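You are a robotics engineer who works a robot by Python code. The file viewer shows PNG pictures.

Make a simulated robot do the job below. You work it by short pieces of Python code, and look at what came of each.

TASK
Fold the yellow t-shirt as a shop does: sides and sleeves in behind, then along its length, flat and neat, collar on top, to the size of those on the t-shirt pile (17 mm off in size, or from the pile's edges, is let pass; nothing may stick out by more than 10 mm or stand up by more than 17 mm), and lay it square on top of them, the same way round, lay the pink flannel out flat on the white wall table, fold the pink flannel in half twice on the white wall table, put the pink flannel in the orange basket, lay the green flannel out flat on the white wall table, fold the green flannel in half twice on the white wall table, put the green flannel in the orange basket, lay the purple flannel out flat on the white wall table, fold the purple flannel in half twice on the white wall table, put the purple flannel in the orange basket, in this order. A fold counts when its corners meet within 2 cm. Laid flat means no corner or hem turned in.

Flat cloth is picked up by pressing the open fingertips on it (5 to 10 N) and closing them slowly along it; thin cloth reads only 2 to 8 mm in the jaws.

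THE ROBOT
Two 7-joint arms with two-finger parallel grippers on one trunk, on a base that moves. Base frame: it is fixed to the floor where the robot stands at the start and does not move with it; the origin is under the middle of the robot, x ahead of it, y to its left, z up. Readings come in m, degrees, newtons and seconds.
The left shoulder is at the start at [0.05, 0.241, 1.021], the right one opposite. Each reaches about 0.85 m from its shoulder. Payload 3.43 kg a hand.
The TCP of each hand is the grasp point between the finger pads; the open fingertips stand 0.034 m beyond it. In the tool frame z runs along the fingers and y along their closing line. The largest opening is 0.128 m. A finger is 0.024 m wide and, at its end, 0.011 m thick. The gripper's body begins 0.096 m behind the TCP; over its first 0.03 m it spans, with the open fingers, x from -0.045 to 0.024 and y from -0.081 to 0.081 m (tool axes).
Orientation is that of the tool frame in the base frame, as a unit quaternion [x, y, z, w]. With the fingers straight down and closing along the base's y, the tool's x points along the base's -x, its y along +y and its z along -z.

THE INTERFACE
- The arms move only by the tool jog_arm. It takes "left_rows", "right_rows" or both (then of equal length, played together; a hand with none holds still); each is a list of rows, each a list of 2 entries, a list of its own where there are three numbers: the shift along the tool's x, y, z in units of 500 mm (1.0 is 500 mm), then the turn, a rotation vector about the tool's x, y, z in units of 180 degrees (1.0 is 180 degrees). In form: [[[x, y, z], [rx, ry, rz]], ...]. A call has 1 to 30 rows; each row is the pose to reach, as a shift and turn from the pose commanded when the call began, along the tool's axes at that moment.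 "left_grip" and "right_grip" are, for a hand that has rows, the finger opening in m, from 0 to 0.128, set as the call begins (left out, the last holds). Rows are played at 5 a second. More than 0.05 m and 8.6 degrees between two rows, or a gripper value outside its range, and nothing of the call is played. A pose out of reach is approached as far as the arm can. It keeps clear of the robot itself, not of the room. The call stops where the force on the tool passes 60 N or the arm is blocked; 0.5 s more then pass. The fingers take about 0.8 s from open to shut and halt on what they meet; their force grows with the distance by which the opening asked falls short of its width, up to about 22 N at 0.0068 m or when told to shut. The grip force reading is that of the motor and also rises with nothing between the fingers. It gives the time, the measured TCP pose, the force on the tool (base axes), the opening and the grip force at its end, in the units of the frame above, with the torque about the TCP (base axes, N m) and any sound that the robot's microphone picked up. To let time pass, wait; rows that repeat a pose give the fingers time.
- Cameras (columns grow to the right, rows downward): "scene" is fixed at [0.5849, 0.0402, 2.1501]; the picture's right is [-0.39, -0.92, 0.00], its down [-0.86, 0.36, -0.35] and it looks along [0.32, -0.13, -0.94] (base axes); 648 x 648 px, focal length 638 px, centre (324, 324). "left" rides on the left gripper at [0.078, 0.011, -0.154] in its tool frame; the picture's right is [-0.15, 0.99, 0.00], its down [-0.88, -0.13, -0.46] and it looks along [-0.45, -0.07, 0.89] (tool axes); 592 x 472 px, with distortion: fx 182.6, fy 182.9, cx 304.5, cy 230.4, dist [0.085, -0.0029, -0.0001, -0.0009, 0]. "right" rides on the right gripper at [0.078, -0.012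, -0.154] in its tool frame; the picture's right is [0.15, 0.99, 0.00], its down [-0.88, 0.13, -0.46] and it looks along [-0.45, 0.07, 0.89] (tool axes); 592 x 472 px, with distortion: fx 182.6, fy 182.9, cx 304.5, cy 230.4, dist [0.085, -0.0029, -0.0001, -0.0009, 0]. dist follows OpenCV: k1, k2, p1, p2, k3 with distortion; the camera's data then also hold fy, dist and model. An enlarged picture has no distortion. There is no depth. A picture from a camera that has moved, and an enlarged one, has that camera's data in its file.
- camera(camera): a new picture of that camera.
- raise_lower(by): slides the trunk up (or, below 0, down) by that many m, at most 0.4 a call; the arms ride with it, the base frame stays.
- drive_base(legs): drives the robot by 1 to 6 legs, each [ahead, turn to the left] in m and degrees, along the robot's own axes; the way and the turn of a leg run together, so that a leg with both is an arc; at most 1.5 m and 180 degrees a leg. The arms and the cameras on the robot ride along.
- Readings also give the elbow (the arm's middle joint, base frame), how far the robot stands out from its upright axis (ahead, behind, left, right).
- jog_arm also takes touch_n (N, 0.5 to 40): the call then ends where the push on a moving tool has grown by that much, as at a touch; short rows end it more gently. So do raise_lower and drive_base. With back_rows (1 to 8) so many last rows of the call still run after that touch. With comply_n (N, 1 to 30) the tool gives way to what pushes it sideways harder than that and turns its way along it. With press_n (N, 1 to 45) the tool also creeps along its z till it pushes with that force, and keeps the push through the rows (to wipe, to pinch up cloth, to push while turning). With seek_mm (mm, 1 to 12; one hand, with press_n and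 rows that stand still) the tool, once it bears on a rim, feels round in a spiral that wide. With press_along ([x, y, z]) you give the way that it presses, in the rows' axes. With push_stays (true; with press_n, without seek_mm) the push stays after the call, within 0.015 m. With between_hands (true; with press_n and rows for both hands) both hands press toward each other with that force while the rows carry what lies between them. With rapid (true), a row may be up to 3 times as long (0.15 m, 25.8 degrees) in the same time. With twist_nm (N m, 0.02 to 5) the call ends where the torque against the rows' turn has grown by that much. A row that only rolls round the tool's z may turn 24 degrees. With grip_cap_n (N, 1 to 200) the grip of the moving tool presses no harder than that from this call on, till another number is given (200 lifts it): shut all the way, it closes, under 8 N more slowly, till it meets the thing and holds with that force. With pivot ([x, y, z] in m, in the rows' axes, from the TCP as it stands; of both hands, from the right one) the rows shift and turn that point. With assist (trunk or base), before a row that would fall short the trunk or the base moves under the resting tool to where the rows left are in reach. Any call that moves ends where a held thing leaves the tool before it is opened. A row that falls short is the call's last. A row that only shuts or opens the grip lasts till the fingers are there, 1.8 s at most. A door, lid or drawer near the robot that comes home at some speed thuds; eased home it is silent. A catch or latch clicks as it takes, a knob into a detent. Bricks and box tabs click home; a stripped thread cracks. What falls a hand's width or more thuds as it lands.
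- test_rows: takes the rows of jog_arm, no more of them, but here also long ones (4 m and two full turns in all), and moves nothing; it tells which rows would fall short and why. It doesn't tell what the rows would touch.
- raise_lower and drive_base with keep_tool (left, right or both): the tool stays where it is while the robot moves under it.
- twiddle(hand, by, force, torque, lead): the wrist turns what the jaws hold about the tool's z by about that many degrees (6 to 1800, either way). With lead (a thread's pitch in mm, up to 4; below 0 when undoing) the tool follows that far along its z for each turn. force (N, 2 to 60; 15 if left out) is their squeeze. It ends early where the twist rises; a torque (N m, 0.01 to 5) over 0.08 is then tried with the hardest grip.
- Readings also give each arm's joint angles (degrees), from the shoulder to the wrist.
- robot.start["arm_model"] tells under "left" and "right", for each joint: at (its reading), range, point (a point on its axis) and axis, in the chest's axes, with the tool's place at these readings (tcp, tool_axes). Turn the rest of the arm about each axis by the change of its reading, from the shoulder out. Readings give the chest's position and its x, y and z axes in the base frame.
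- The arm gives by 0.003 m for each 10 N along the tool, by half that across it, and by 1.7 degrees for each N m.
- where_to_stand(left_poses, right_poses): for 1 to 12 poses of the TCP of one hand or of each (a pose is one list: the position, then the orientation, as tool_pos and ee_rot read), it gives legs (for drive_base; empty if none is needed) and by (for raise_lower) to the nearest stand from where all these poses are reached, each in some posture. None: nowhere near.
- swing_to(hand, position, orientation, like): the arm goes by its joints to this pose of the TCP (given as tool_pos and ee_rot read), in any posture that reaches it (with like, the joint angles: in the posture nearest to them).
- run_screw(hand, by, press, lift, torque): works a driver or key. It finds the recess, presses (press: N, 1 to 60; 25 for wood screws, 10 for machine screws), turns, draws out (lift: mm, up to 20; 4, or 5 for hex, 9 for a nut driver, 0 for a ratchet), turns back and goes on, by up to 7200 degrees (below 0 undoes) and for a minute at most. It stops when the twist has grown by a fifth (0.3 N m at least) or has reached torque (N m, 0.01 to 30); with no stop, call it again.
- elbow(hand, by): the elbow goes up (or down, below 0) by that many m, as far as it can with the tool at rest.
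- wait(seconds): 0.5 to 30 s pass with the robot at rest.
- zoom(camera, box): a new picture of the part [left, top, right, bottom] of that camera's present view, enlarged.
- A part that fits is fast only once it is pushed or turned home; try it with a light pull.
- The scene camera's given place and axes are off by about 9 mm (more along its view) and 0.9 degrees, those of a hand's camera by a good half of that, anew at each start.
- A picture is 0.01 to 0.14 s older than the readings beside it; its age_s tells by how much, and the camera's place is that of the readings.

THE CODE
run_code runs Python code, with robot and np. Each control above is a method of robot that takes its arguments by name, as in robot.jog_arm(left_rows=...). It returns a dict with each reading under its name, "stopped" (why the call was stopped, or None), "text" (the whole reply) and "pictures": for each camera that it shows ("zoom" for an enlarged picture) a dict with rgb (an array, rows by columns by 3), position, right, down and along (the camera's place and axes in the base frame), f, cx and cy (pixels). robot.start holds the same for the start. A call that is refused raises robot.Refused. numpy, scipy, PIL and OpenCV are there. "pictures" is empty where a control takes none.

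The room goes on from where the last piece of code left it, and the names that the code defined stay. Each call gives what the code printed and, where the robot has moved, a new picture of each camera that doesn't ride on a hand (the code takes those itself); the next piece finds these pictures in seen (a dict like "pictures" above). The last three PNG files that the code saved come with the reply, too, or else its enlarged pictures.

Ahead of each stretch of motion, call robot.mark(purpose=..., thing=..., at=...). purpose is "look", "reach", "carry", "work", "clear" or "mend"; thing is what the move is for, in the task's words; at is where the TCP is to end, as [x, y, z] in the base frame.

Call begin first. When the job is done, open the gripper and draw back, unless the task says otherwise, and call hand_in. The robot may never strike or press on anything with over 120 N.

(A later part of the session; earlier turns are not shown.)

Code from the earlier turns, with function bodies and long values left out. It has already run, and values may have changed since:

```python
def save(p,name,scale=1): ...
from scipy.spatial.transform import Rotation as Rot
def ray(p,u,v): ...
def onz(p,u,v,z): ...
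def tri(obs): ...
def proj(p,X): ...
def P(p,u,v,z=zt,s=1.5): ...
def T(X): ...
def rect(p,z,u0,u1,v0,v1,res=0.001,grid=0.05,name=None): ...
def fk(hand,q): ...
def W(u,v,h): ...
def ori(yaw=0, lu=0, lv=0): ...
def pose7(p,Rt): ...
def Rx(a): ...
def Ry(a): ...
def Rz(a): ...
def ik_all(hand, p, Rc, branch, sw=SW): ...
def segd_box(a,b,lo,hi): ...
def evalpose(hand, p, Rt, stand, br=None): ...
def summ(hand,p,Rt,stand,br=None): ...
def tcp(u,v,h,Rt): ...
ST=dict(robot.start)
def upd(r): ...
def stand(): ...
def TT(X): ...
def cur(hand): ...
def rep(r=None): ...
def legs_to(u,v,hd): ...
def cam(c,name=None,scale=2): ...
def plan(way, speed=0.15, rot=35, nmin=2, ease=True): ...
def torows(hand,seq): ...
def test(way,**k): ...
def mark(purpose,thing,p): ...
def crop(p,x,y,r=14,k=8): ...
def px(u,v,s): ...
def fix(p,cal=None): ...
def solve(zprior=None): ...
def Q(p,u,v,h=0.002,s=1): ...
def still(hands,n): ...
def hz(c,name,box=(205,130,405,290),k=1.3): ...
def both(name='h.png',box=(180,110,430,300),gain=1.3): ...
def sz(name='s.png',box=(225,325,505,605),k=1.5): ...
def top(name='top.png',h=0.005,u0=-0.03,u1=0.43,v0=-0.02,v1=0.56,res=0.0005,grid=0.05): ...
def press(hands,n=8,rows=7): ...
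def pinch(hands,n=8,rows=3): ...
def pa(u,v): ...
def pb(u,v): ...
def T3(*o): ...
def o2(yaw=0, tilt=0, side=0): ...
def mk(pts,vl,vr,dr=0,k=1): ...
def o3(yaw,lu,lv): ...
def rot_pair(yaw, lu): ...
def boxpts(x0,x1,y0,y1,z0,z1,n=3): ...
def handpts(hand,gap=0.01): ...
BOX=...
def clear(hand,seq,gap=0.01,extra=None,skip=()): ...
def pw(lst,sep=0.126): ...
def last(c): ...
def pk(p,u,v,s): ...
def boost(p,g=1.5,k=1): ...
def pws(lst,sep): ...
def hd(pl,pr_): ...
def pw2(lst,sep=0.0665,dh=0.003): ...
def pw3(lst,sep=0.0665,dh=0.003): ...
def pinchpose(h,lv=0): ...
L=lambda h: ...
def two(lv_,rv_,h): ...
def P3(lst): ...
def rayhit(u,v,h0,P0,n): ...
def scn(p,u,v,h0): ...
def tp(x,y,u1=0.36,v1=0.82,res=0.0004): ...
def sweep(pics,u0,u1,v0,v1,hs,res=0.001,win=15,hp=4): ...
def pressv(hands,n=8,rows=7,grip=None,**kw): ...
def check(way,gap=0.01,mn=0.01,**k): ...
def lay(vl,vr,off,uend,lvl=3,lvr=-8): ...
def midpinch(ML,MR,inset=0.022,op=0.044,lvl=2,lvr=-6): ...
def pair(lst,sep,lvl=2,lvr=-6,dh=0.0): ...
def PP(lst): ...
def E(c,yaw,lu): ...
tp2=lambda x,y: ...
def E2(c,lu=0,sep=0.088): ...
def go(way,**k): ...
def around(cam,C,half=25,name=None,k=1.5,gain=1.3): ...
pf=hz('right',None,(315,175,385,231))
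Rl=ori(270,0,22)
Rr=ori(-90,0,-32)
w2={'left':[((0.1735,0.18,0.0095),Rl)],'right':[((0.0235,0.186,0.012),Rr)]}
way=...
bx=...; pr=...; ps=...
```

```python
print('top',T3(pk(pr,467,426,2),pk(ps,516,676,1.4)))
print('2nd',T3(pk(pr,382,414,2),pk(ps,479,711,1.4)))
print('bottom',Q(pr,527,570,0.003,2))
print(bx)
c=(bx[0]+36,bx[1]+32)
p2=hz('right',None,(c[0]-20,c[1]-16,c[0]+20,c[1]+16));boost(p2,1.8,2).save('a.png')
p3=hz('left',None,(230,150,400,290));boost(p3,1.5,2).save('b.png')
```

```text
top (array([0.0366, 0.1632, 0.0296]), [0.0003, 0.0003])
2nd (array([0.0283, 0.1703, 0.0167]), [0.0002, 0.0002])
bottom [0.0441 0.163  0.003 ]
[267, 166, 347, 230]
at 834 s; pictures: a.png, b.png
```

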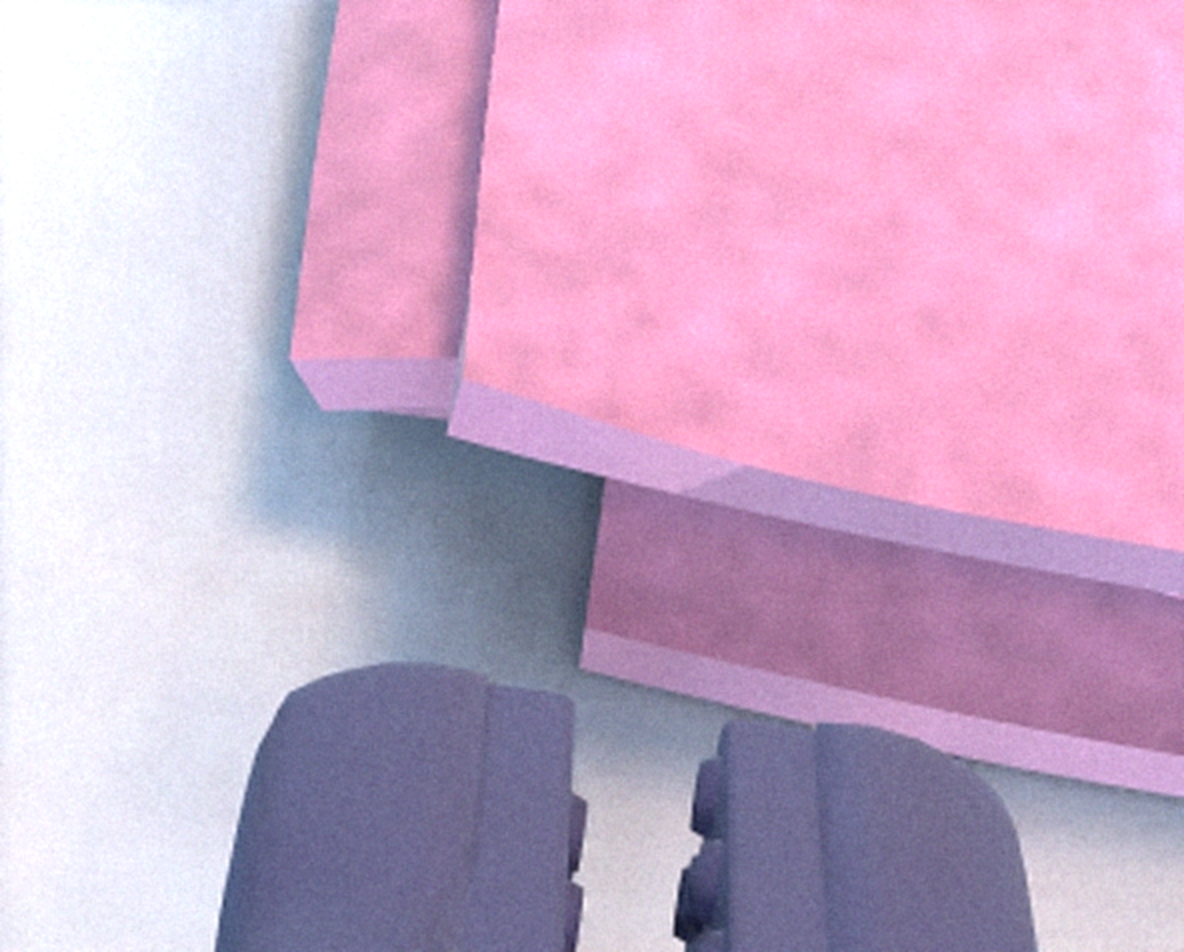

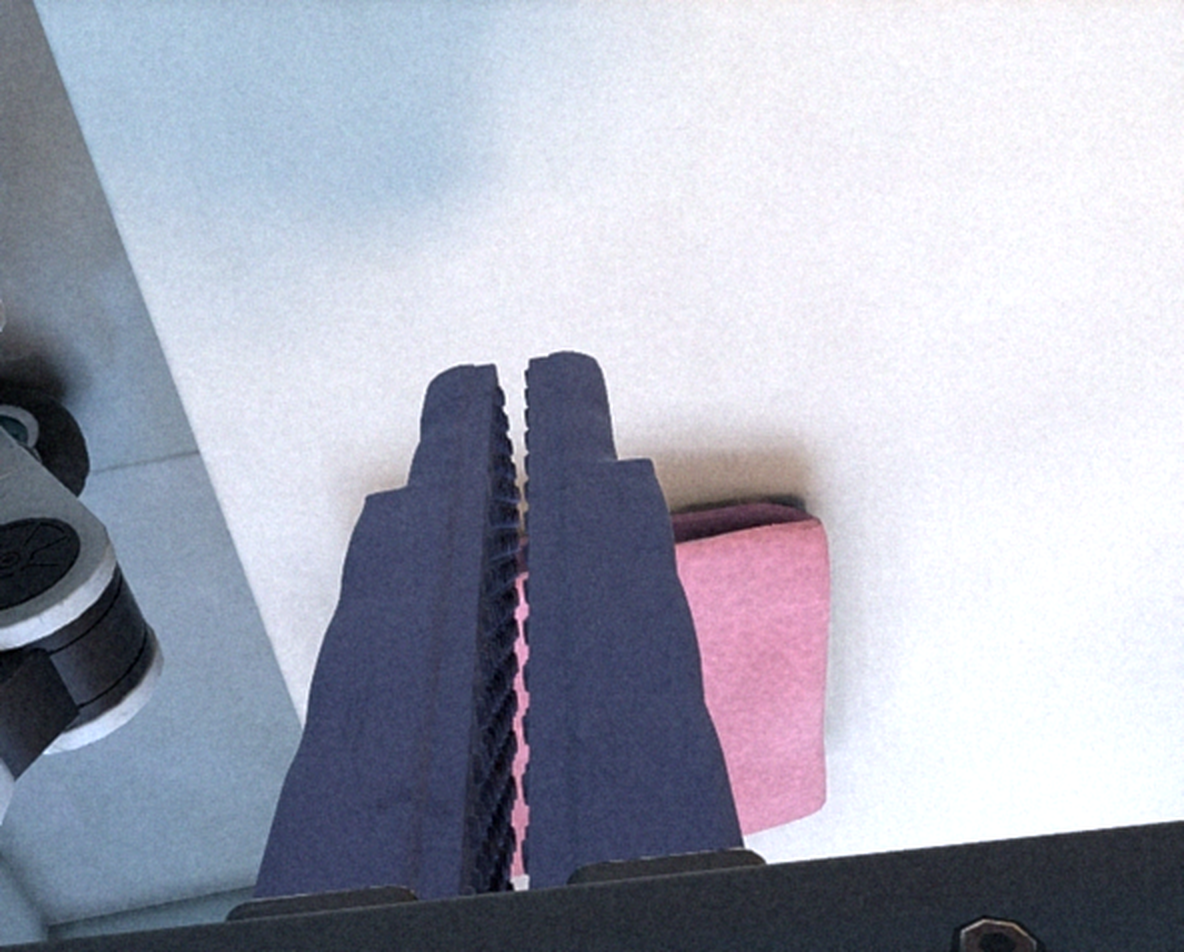

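```python
way={'right':[((0.07,0.11,0.035),ori(-90,0,-63))]}
if check(way,0.004):
    mark('look','pink flannel',(0.07,0.11,0.035))
    go(way,quiet=True)
    bx=around('right',(0.05,0.17,0.01),30);bx[1]+=6;bx[3]-=6
    pr=hz('right',None,bx)
    boost(pr,1.5,2).save('a.png');boost(pr,2.5,2).save('b.png');print(TT(pr['position']))
```

```text
right {}
hands 0.255 0 of 5
5 rows; every row is in reach
[ 0.0582 -0.0222  0.1884]
at 836 s; pictures: scene, a.png, b.png
```

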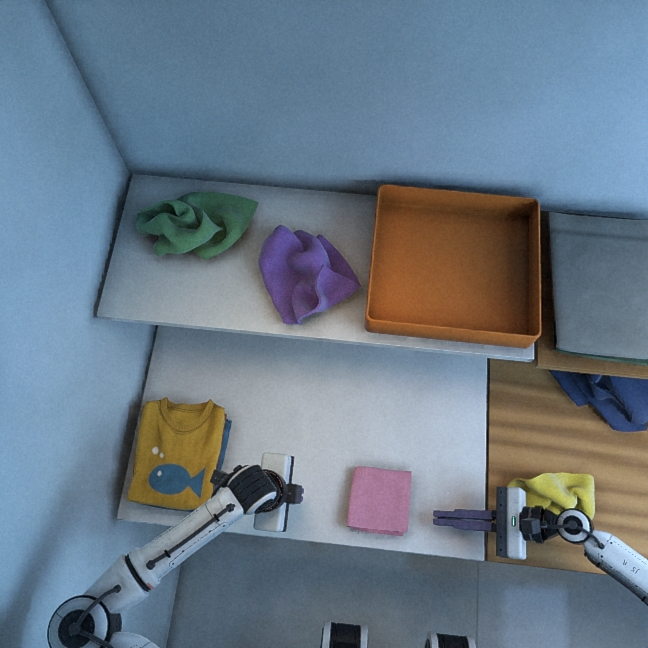

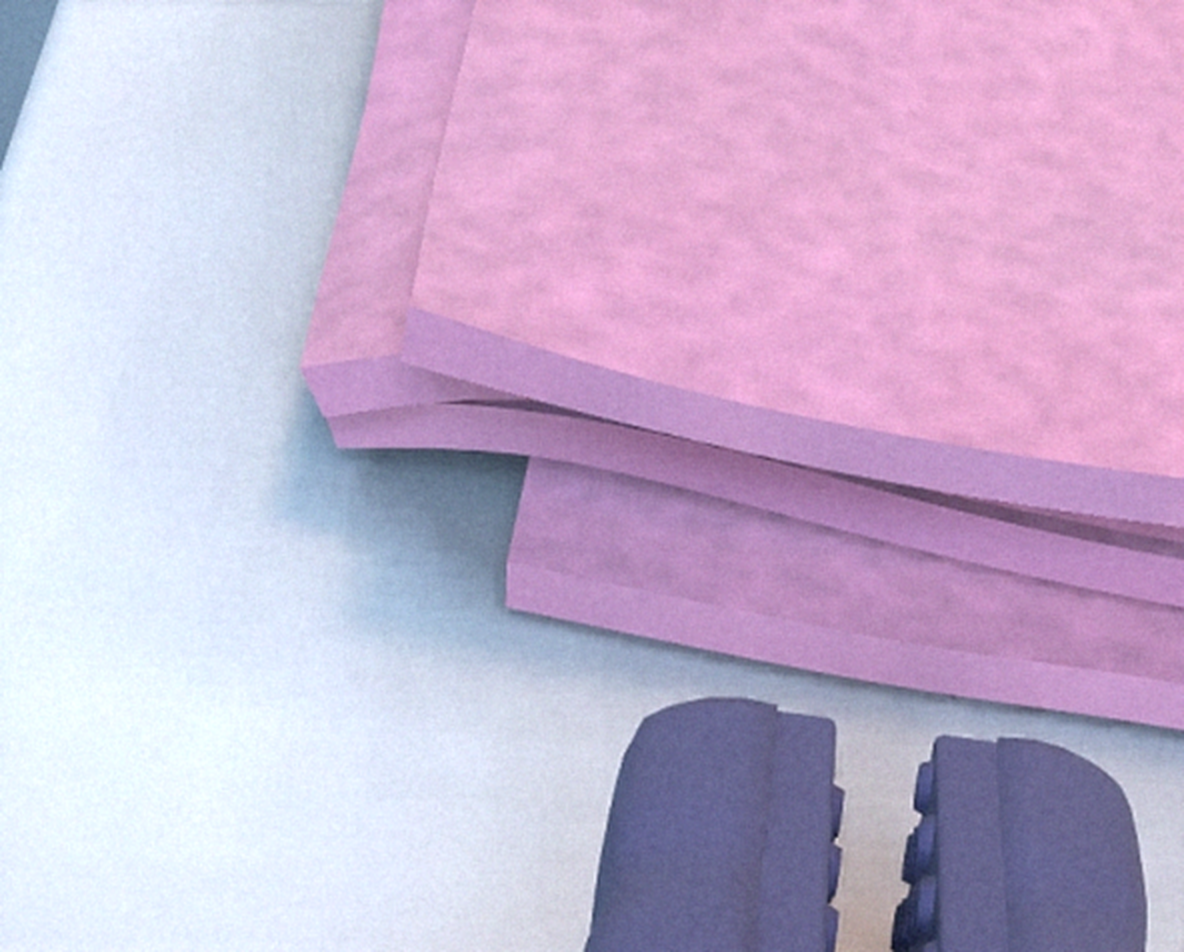

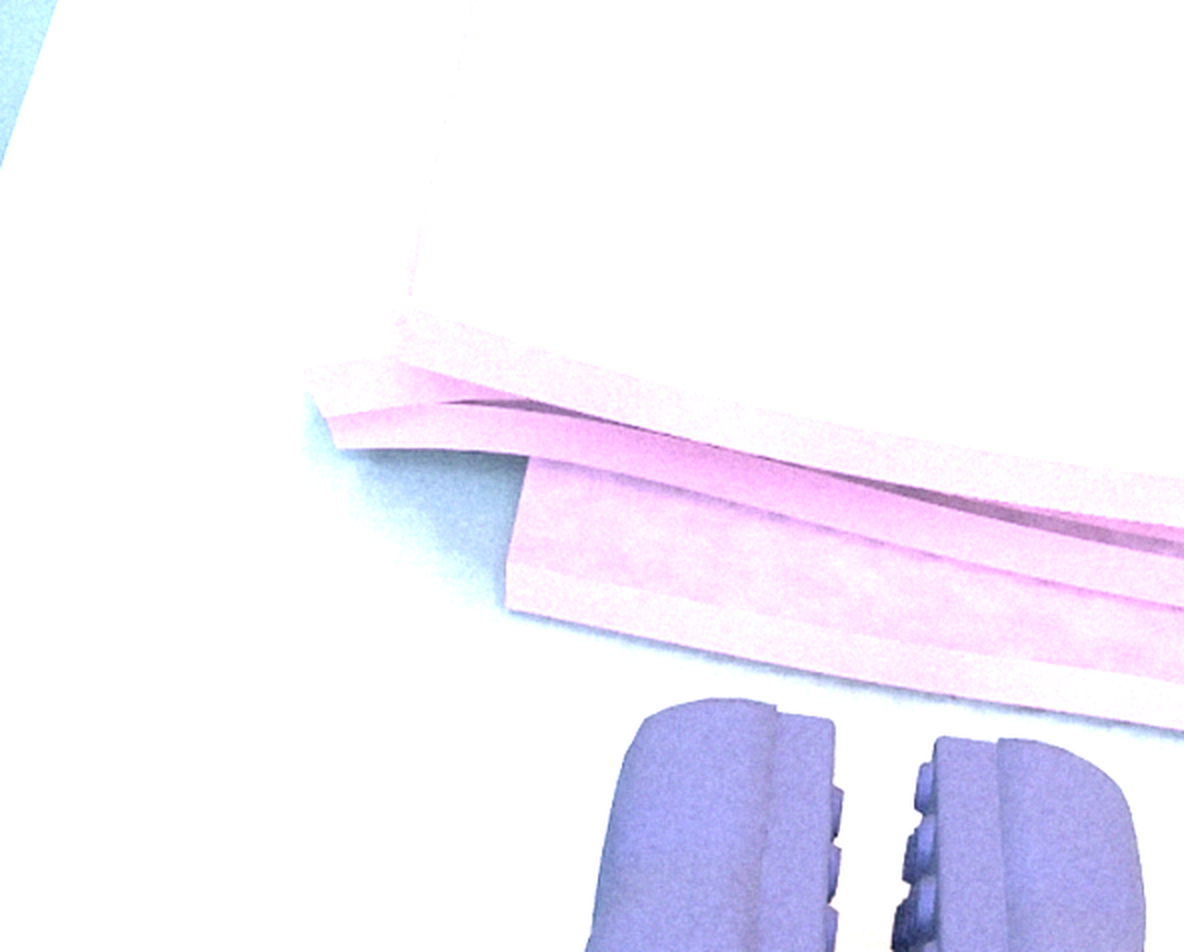

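```python
for h in (0.005,0.007,0.009): print('3rd lower vertex',h,Q(pr,338,447,h,2))
print('bottom lower',Q(pr,507,608,0.003,2))
print('2nd upper',T3(pk(pr,301,368,2),pk(ps,479,711,1.4)))
print('top upper',T3(pk(pr,410,305,2),pk(ps,516,676,1.4)))
pb=sz(None,(355,170,555,370));pb['who']='scene';boost(pb,1.6,1.6).save('b.png')
```

```text
3rd lower vertex 0.005 [0.0302 0.1746 0.005 ]
3rd lower vertex 0.007 [0.0306 0.1725 0.007 ]
3rd lower vertex 0.009 [0.0309 0.1704 0.009 ]
bottom lower [0.0442 0.163  0.003 ]
2nd upper (array([0.0284, 0.1702, 0.0159]), [0.0001, 0.0001])
top upper (array([0.0368, 0.1631, 0.0292]), [0.0001, 0.0001])
at 836 s; pictures: b.png
```

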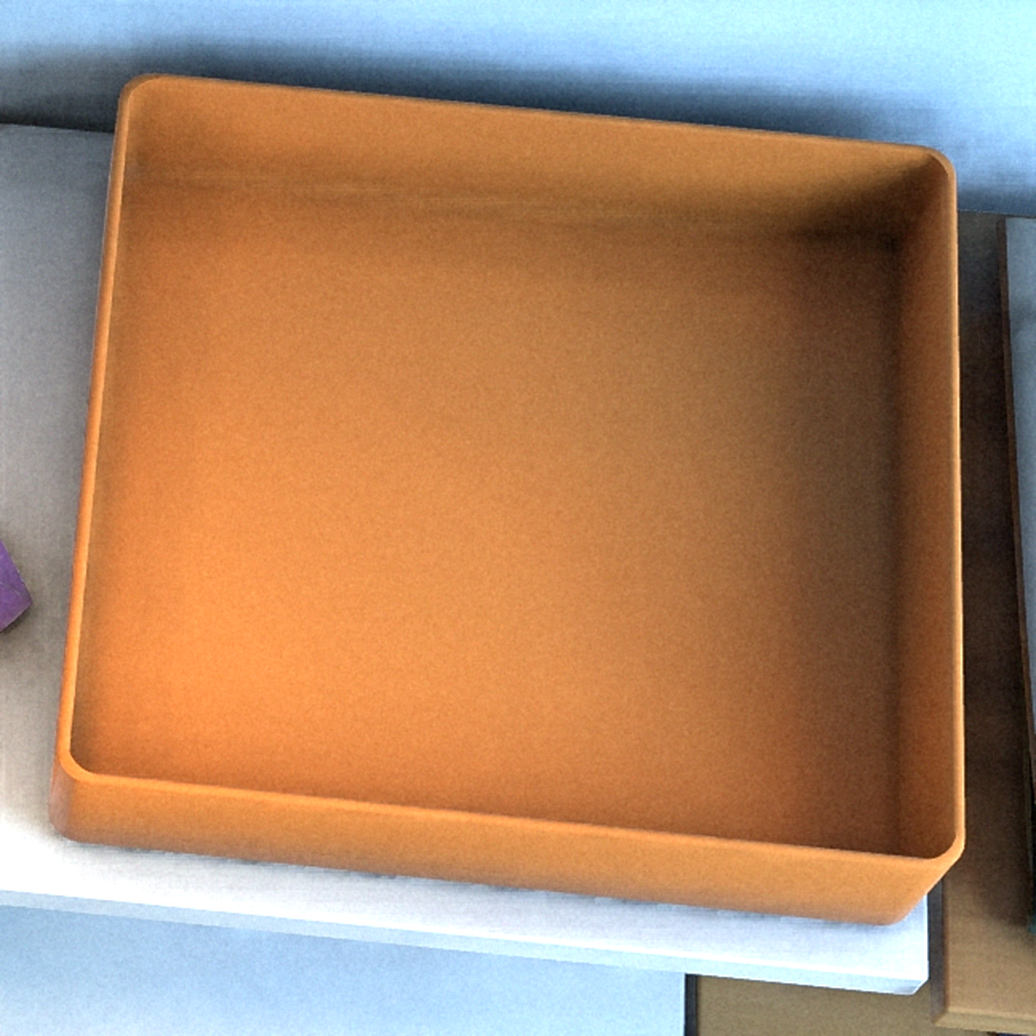

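```python
print('base NL',Q(pb,48,839,0.362,1.6),'NR',Q(pb,905,927,0.362,1.6),'floor FR',Q(pb,900,238,0.366,1.6))
for h in (0.43,0.44,0.45,0.46):
    print(h,[np.round(Q(pb,x,y,h,1.6)[:2],3) for x,y in((54,778),(966,870),(121,70),(956,148))])
print('shelf edge',Q(pb,928,975,0.362,1.6),Q(pb,0,890,0.362,1.6))
```

```text
base NL [0.3356 0.2953 0.362 ] NR [0.3343 0.0118 0.362 ] floor FR [0.5941 0.0122 0.366 ]
0.43 [array([0.33 , 0.297]), array([0.329, 0.013]), array([0.592, 0.295]), array([0.591, 0.012])]
0.44 [array([0.326, 0.297]), array([0.325, 0.016]), array([0.586, 0.296]), array([0.584, 0.015])]
0.45 [array([0.322, 0.297]), array([0.322, 0.02 ]), array([0.579, 0.296]), array([0.577, 0.019])]
0.46 [array([0.318, 0.298]), array([0.318, 0.023]), array([0.572, 0.296]), array([0.571, 0.022])]
shelf edge [0.3184 0.0044 0.362 ] [0.316  0.3096 0.362 ]
at 836 s; pictures: none, as the robot has not moved
```

```python
for su in (-0.34,-0.28,-0.24):
  st=(su,0.129,0.4,1.225)
  for hand,p,lean in (('left',(0.525,0.22,0.38),-42),('right',(0.525,0.09,0.38),-42),('right',(0.405,0.085,0.38),-30),('left',(0.405,0.222,0.38),-30)):
    Rm=ori(180,lean,0);print(su,hand,p,summ(hand,np.array(p)-0.034*Rm[:,2],Rm,st))
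pg=sz(None,(125,170,275,320));pg['who']='scene';boost(pg,1.7,1.6).save('a.png')
pp=sz(None,(245,210,370,335));pp['who']='scene';boost(pp,1.7,1.6).save('b.png')
pl_=robot.camera(camera='left')['pictures']['left'];boost(pl_,1.6,2).save('c.png')
```

```text
-0.34 left (0.525, 0.22, 0.38) far
-0.34 right (0.525, 0.09, 0.38) far
-0.34 right (0.405, 0.085, 0.38) sw -14..150 q@59 [ 100  -12  -56   15 -131   81   26] el [ 0.   -0.03  0.53] wall(min sw) 0.71 wall 0.74 shelf 0.22
-0.34 left (0.405, 0.222, 0.38) sw -9..150 q@59 [  96   -2  -57   30   50  -85 -153] el [0.01 0.34 0.51] wall(min sw) 0.43 wall 0.37 shelf 0.22
-0.28 left (0.525, 0.22, 0.38) sw -21..147 q@59 [  95   -5  -58   23   45  -68 -154] el [0.07 0.33 0.51] wall(min sw) 0.43 wall 0.38 shelf 0.17
-0.28 right (0.525, 0.09, 0.38) far
-0.28 right (0.405, 0.085, 0.38) sw 29..150 q@59 [  90    3  -57   57 -132   97   43] el [ 0.08 -0.11  0.48] wall(min sw) 0.77 wall 0.82 shelf 0.20
-0.28 left (0.405, 0.222, 0.38) sw -3..150 q@59 [  89    9  -56   62   50  -97 -139] el [0.08 0.41 0.47] wall(min sw) 0.43 wall 0.30 shelf 0.20
-0.24 left (0.525, 0.22, 0.38) sw -3..150 q@59 [  88    5  -58   51   41  -80 -143] el [0.12 0.38 0.47] wall(min sw) 0.43 wall 0.33 shelf 0.15
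-0.24 right (0.525, 0.09, 0.38) sw 36..150 q@59 [  90   -2  -58   44 -141   79   39] el [ 0.12 -0.08  0.48] wall(min sw) 0.77 wall 0.79 shelf 0.15
-0.24 right (0.405, 0.085, 0.38) sw 29..150 q@59 [  88    7  -56   71 -131  103   50] el [ 0.12 -0.13  0.47] wall(min sw) 0.78 wall 0.84 shelf 0.17
-0.24 left (0.405, 0.222, 0.38) sw 36..150 q@59 [  87   13  -55   76   51 -103 -133] el [0.11 0.43 0.46] wall(min sw) 0.33 wall 0.28 shelf 0.18
at 836 s; pictures: a.png, b.png, c.png
```

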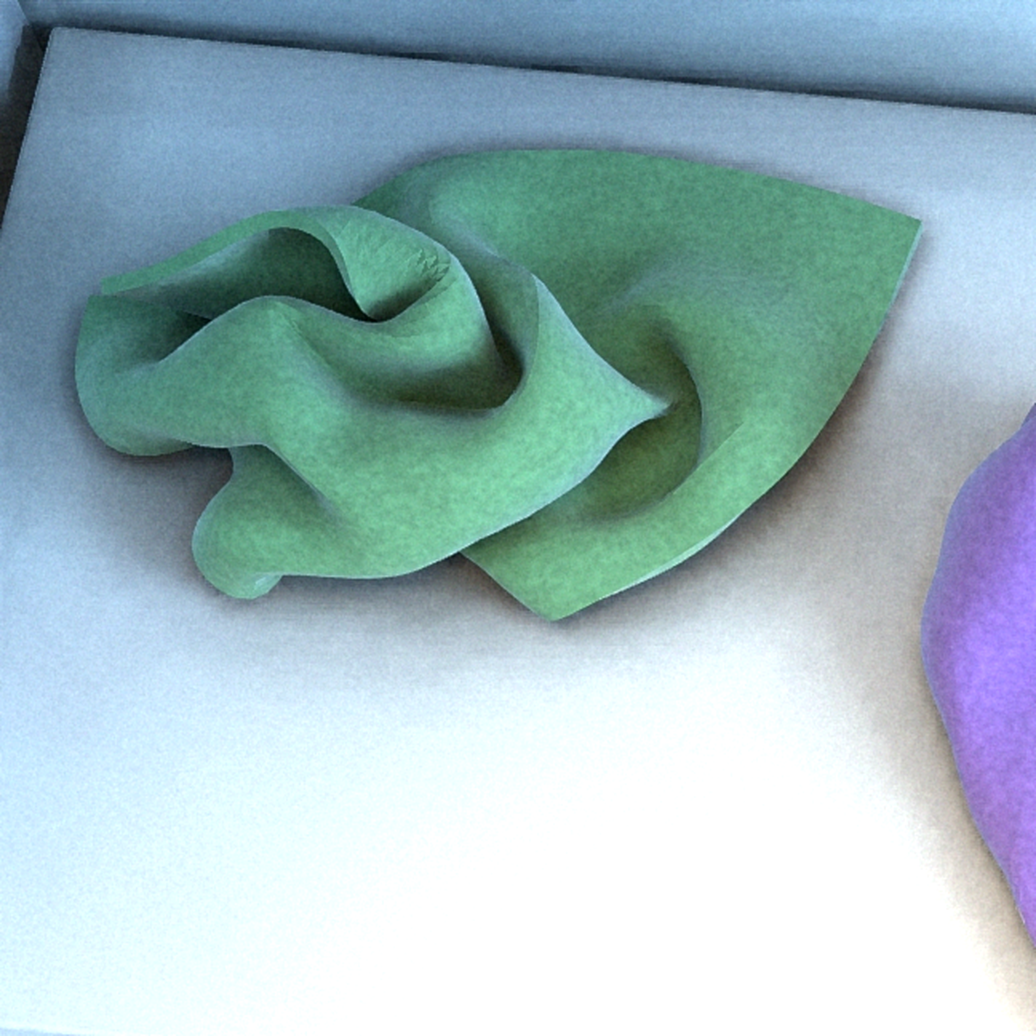

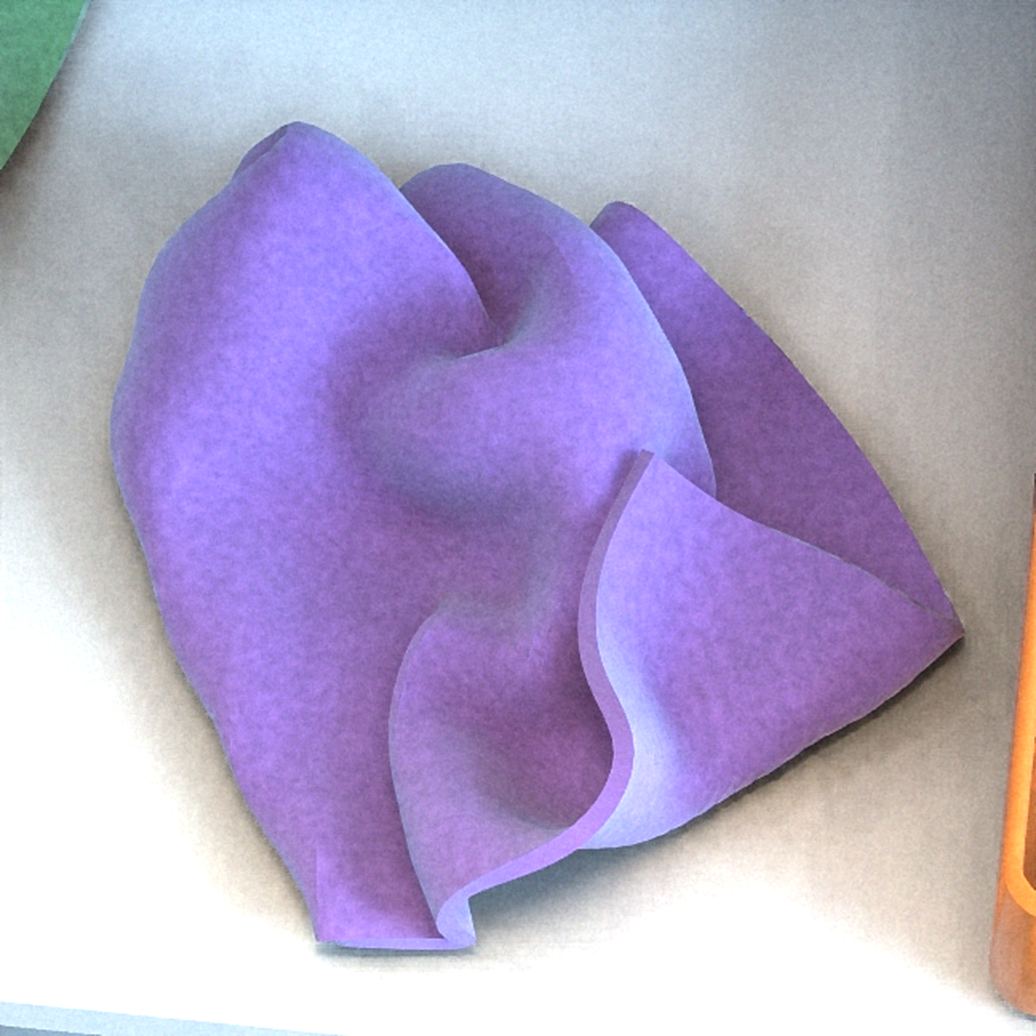

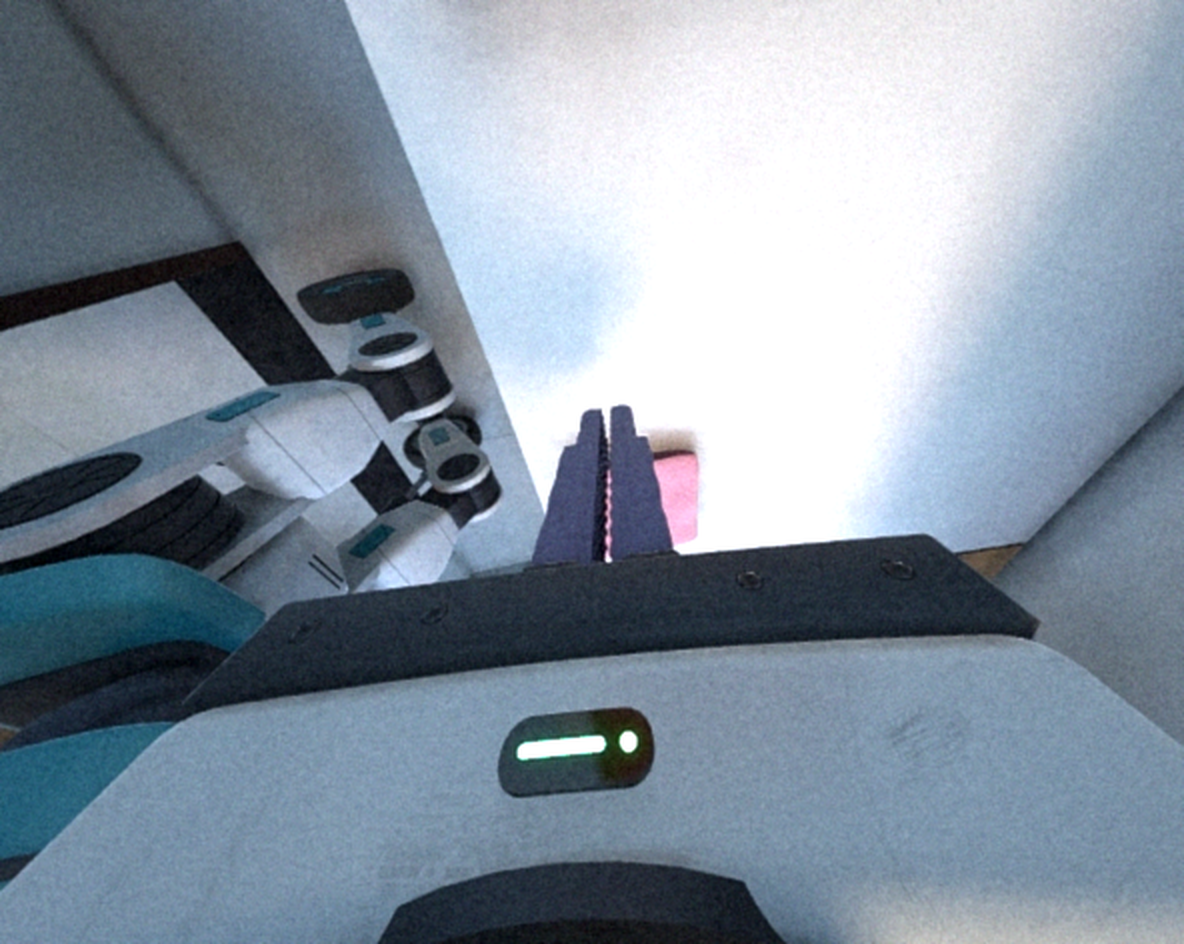

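```python
print([np.round(Q(ps,x,y,0.018,1.4)[:2],3) for x,y in((86,135),(548,176),(17,626),(516,676))])
s0=robot.camera(camera='scene')['pictures']['scene'];s0['who']='scene'
print('knee',T3(pk(s0,345,632,1),pk(dict(pl_,who='left',tool=(np.array(ST['left_tool_pos']),Rot.from_quat(ST['left_ee_rot']).as_matrix(),0.004)),412,388,2)) if False else [np.round(Q(s0,345,622,h,1),3) for h in(-0.25,-0.35,-0.45)])
Rp=ori(-180,-42,0)
for su,z in((-0.22,1.144),(-0.24,1.144)):
    for p in((0.535,0.09,0.385),(0.535,0.09,0.47),(0.45,0.12,0.5)):
        print(su,p,summ('right',np.array(p)-0.034*Rp[:,2],Rp,(su,0.129,0.4,z)))
for p in((0.108,0.226,0.03),(0.108,0.226,0.2),(0.15,0.15,0.45),(0.25,0.12,0.5)): print(p,summ('right',np.array(p)-0.034*Rp[:,2],Rp,stand()))
way={'right':[((0.085,0.16,0.075),ori(-135,-22,-30)),((0.105,0.22,0.07),Rp),((0.108,0.226,0.036),Rp)]}
check(way,0.064)
```

```text
[array([0.159, 0.28 ]), array([0.161, 0.161]), array([0.036, 0.287]), array([0.038, 0.162])]
knee [array([-0.161,  0.264, -0.25 ]), array([-0.168,  0.26 , -0.35 ]), array([-0.174,  0.257, -0.45 ])]
-0.22 (0.535, 0.09, 0.385) sw 36..150 q@59 [ 101   -6  -55   34 -138   83   34] el [ 0.13 -0.06  0.45] wall(min sw) 0.75 wall 0.77 shelf 0.14
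-0.22 (0.535, 0.09, 0.47) far
-0.22 (0.45, 0.12, 0.5) sw 36..150 q@59 [ 111   -9  -48   40 -138  100   37] el [ 0.11 -0.05  0.51] wall(min sw) 0.73 wall 0.76 shelf 0.21
-0.24 (0.535, 0.09, 0.385) far
-0.24 (0.535, 0.09, 0.47) far
-0.24 (0.45, 0.12, 0.5) sw 36..150 q@59 [ 115  -12  -48   28 -138   94   32] el [ 0.08 -0.03  0.52] wall(min sw) 0.72 wall 0.74 shelf 0.24
(0.108, 0.226, 0.03) sw -6..129 q@59 [  54   -3  -89   98 -168  102   92] el [-0.04 -0.07  0.2 ] wall(min sw) 0.70 wall 0.78 shelf 0.32
(0.108, 0.226, 0.2) sw 78..150 q@78 [  82   -6  -82  105 -138  112   98] el [ 0.01 -0.06  0.35] wall(min sw) 0.77 wall 0.77 shelf 0.25
(0.15, 0.15, 0.45) sw 90..150 q@90 [ 114    5  -66   92 -108  113   79] el [-0.01 -0.12  0.52] wall(min sw) 0.83 wall 0.83 shelf 0.32
(0.25, 0.12, 0.5) sw 66..150 q@66 [ 109   -1  -51   67 -130  113   51] el [ 0.   -0.09  0.5 ] wall(min sw) 0.80 wall 0.80 shelf 0.30
right {}
hands 0.072 15 of 18
18 rows; every row is in reach
at 836 s; pictures: scene
```

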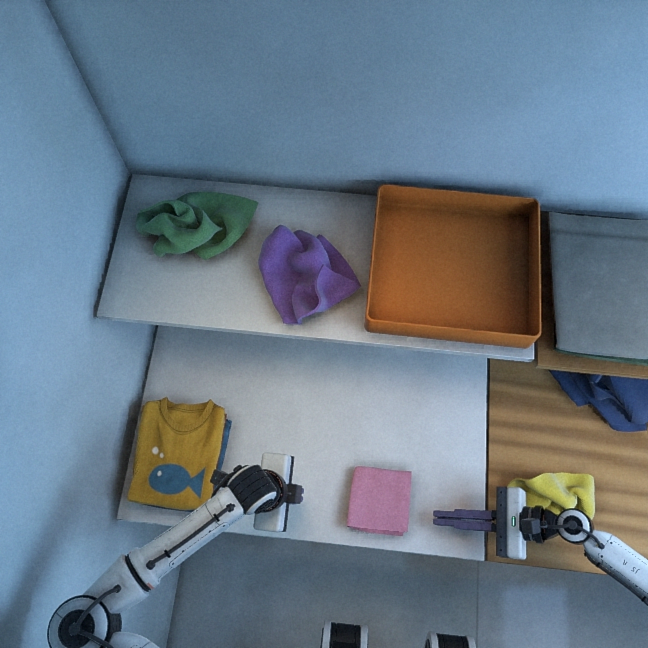

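```python
way={'right':[((0.085,0.16,0.075),ori(-135,-22,-30)),((0.105,0.218,0.07),Rp),((0.107,0.2235,0.036),Rp)]}
mark('reach','pink flannel',(0.107,0.2235,0.02))
go(way,speed=[0.15,0.15,0.08],rot=40,grip={'right':0.064},quiet=True)
pressv(['right'],8,7)
pa=hz('right','a.png',(190,110,420,295),1.8)
pressv(['right'],8,3,grip=0.0)
pb_=hz('right','b.png',(190,110,420,295),1.8)
pc=hz('left',None,(230,150,400,290));boost(pc,1.5,2).save('c.png')
```

```text
stopped: None t 842.9 {'left_mean force': [2.7, 0.78, 2.57], 'right_mean force': [-0.9, 2.04, 1.61], "right joints allow a turn about the tool's z of": [240.0, -70.0], 'stops so far': 1}
stand [-0.341  0.129  0.4    1.143] out [0.48, 0.28, 0.59, 0.3]
left tip [0.0788 0.3899 0.1088] z [ 0.11 -0.21 -0.97] x [ 0.02  0.98 -0.21] gap 0.0036 gf 0.1 F [1.8 1.9 2.7] el [-0.17  0.65  0.39] q [ 93  69 -96 117  93 -73 -44]
right tip [0.107  0.2237 0.0247] z [ 0.67  0.   -0.74] x [ 0.74 -0.    0.67] gap 0.0644 gf 0.0 F [-1.   0.9  3. ] el [ 0.01 -0.04  0.34] q [  83   -9 -115   98   41  -87  -60]
stopped: None t 845.3 {'left_mean force': [3.05, 1.08, 2.47], 'right_mean force': [-2.19, 1.09, 8.13], "right joints allow a turn about the tool's z of": [240.0, -70.0], 'stops so far': 1}
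stand [-0.341  0.129  0.4    1.143] out [0.48, 0.28, 0.59, 0.3]
left tip [0.0786 0.3899 0.1089] z [ 0.11 -0.21 -0.97] x [ 0.02  0.98 -0.21] gap 0.0036 gf 0.0 F [1.6 2.2 2.3] el [-0.17  0.65  0.39] q [ 93  69 -96 117  93 -73 -44]
right tip [0.1068 0.224  0.0233] z [ 0.67  0.01 -0.74] x [ 0.74 -0.    0.67] gap 0.018 gf 21.7 F [-2.2  0.4  6.8] el [ 0.01 -0.04  0.34] q [  83   -9 -115   98   40  -86  -59]
at 845 s; pictures: scene, a.png, b.png, c.png
```

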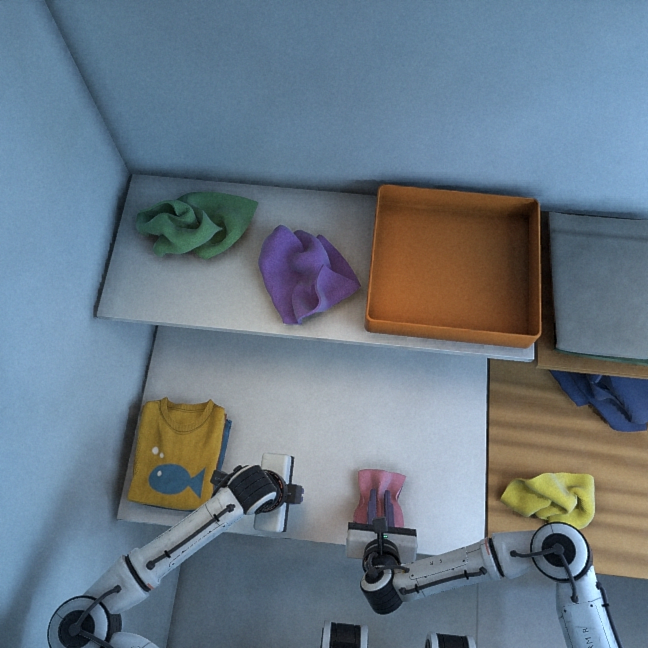

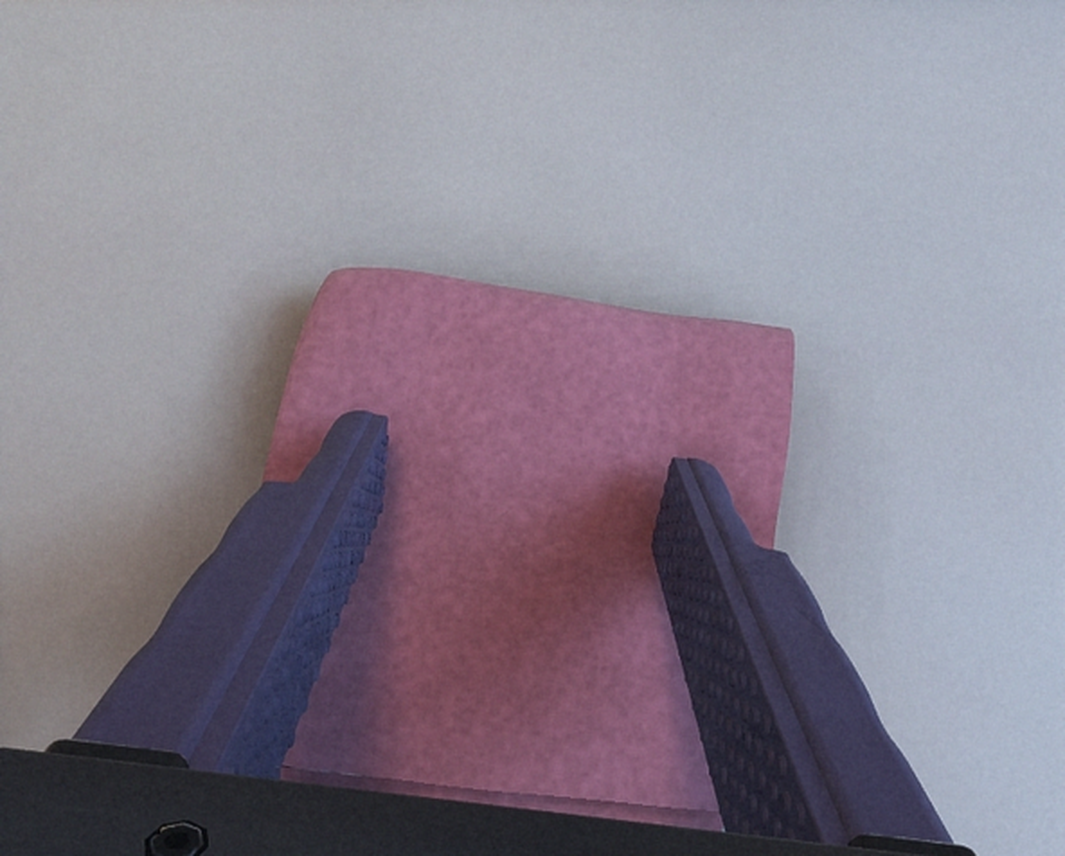

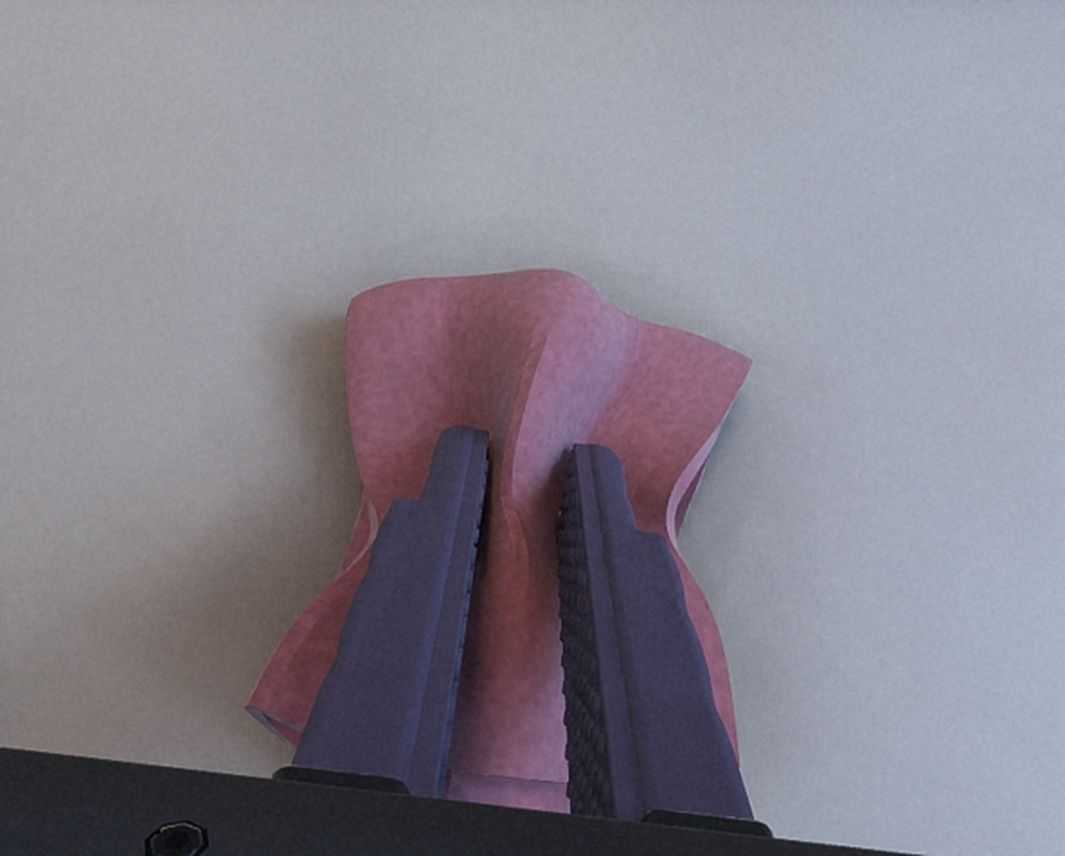

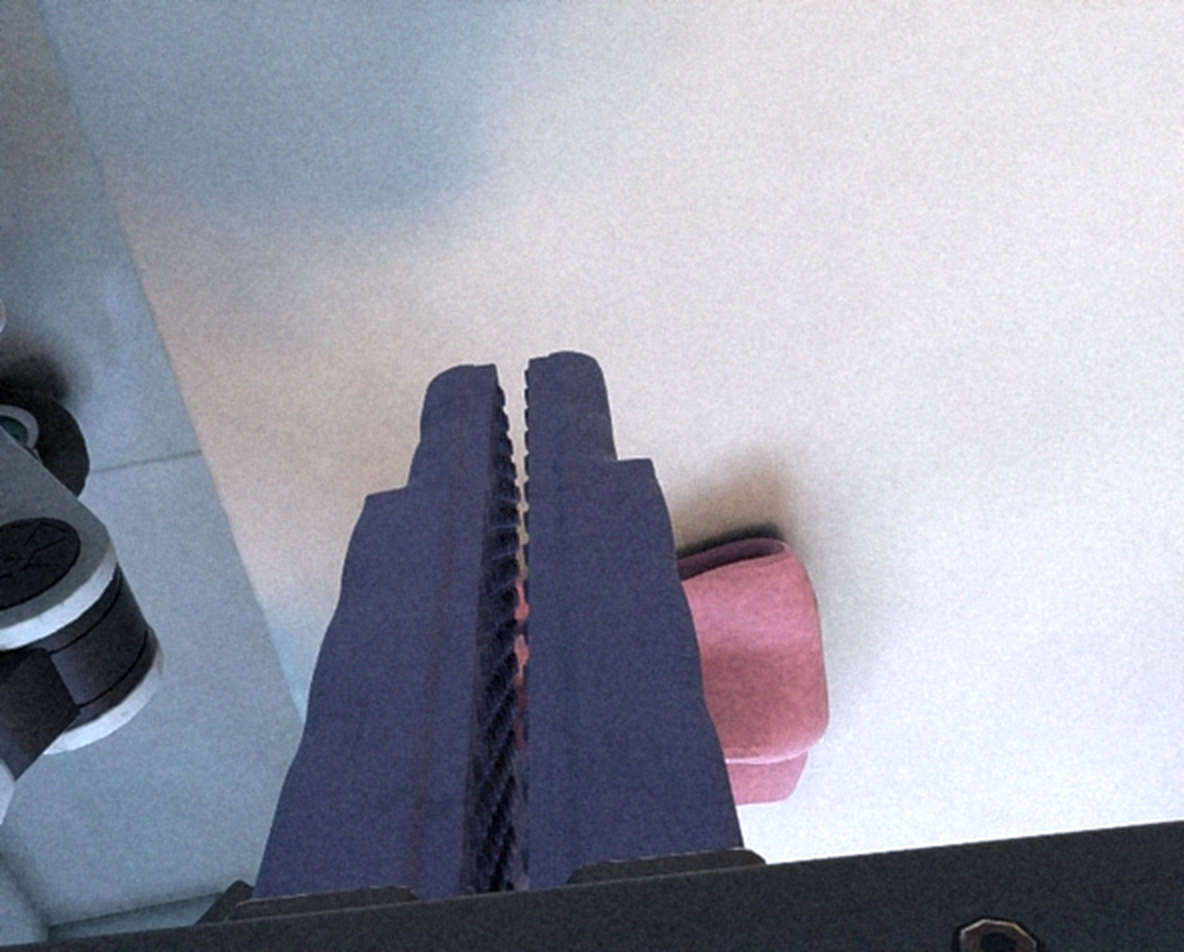

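```python
mark('carry','pink flannel',(0.107,0.21,0.12))
go({'right':[((0.107,0.2235,0.06),Rp),((0.112,0.21,0.12),Rp)]},speed=[0.06,0.12])
pb_=hz('right','a.png',(190,110,420,295),1.8)
pc=hz('left',None,(200,130,420,306));boost(pc,1.5,2).save('c.png')
```

```text
stopped: None t 847.3 {"right joints allow a turn about the tool's z of": [260.0, -120.0], 'stops so far': 1}
stand [-0.341  0.129  0.4    1.143] out [0.48, 0.28, 0.59, 0.3]
left tip [0.0789 0.39   0.1088] z [ 0.1  -0.21 -0.97] x [ 0.02  0.98 -0.21] gap 0.0036 gf 0.0 F [2.4 2.3 1.3] el [-0.17  0.65  0.39] q [ 93  69 -96 117  93 -73 -44]
right tip [0.1123 0.2108 0.1171] z [ 0.66 -0.01 -0.75] x [0.75 0.   0.66] gap 0.0167 gf 18.5 F [-1.1  2.2 -0.6] el [ 0.02 -0.07  0.39] q [  93   -4 -104  106   50  -93  -65]
at 848 s; pictures: scene, a.png, c.png
```

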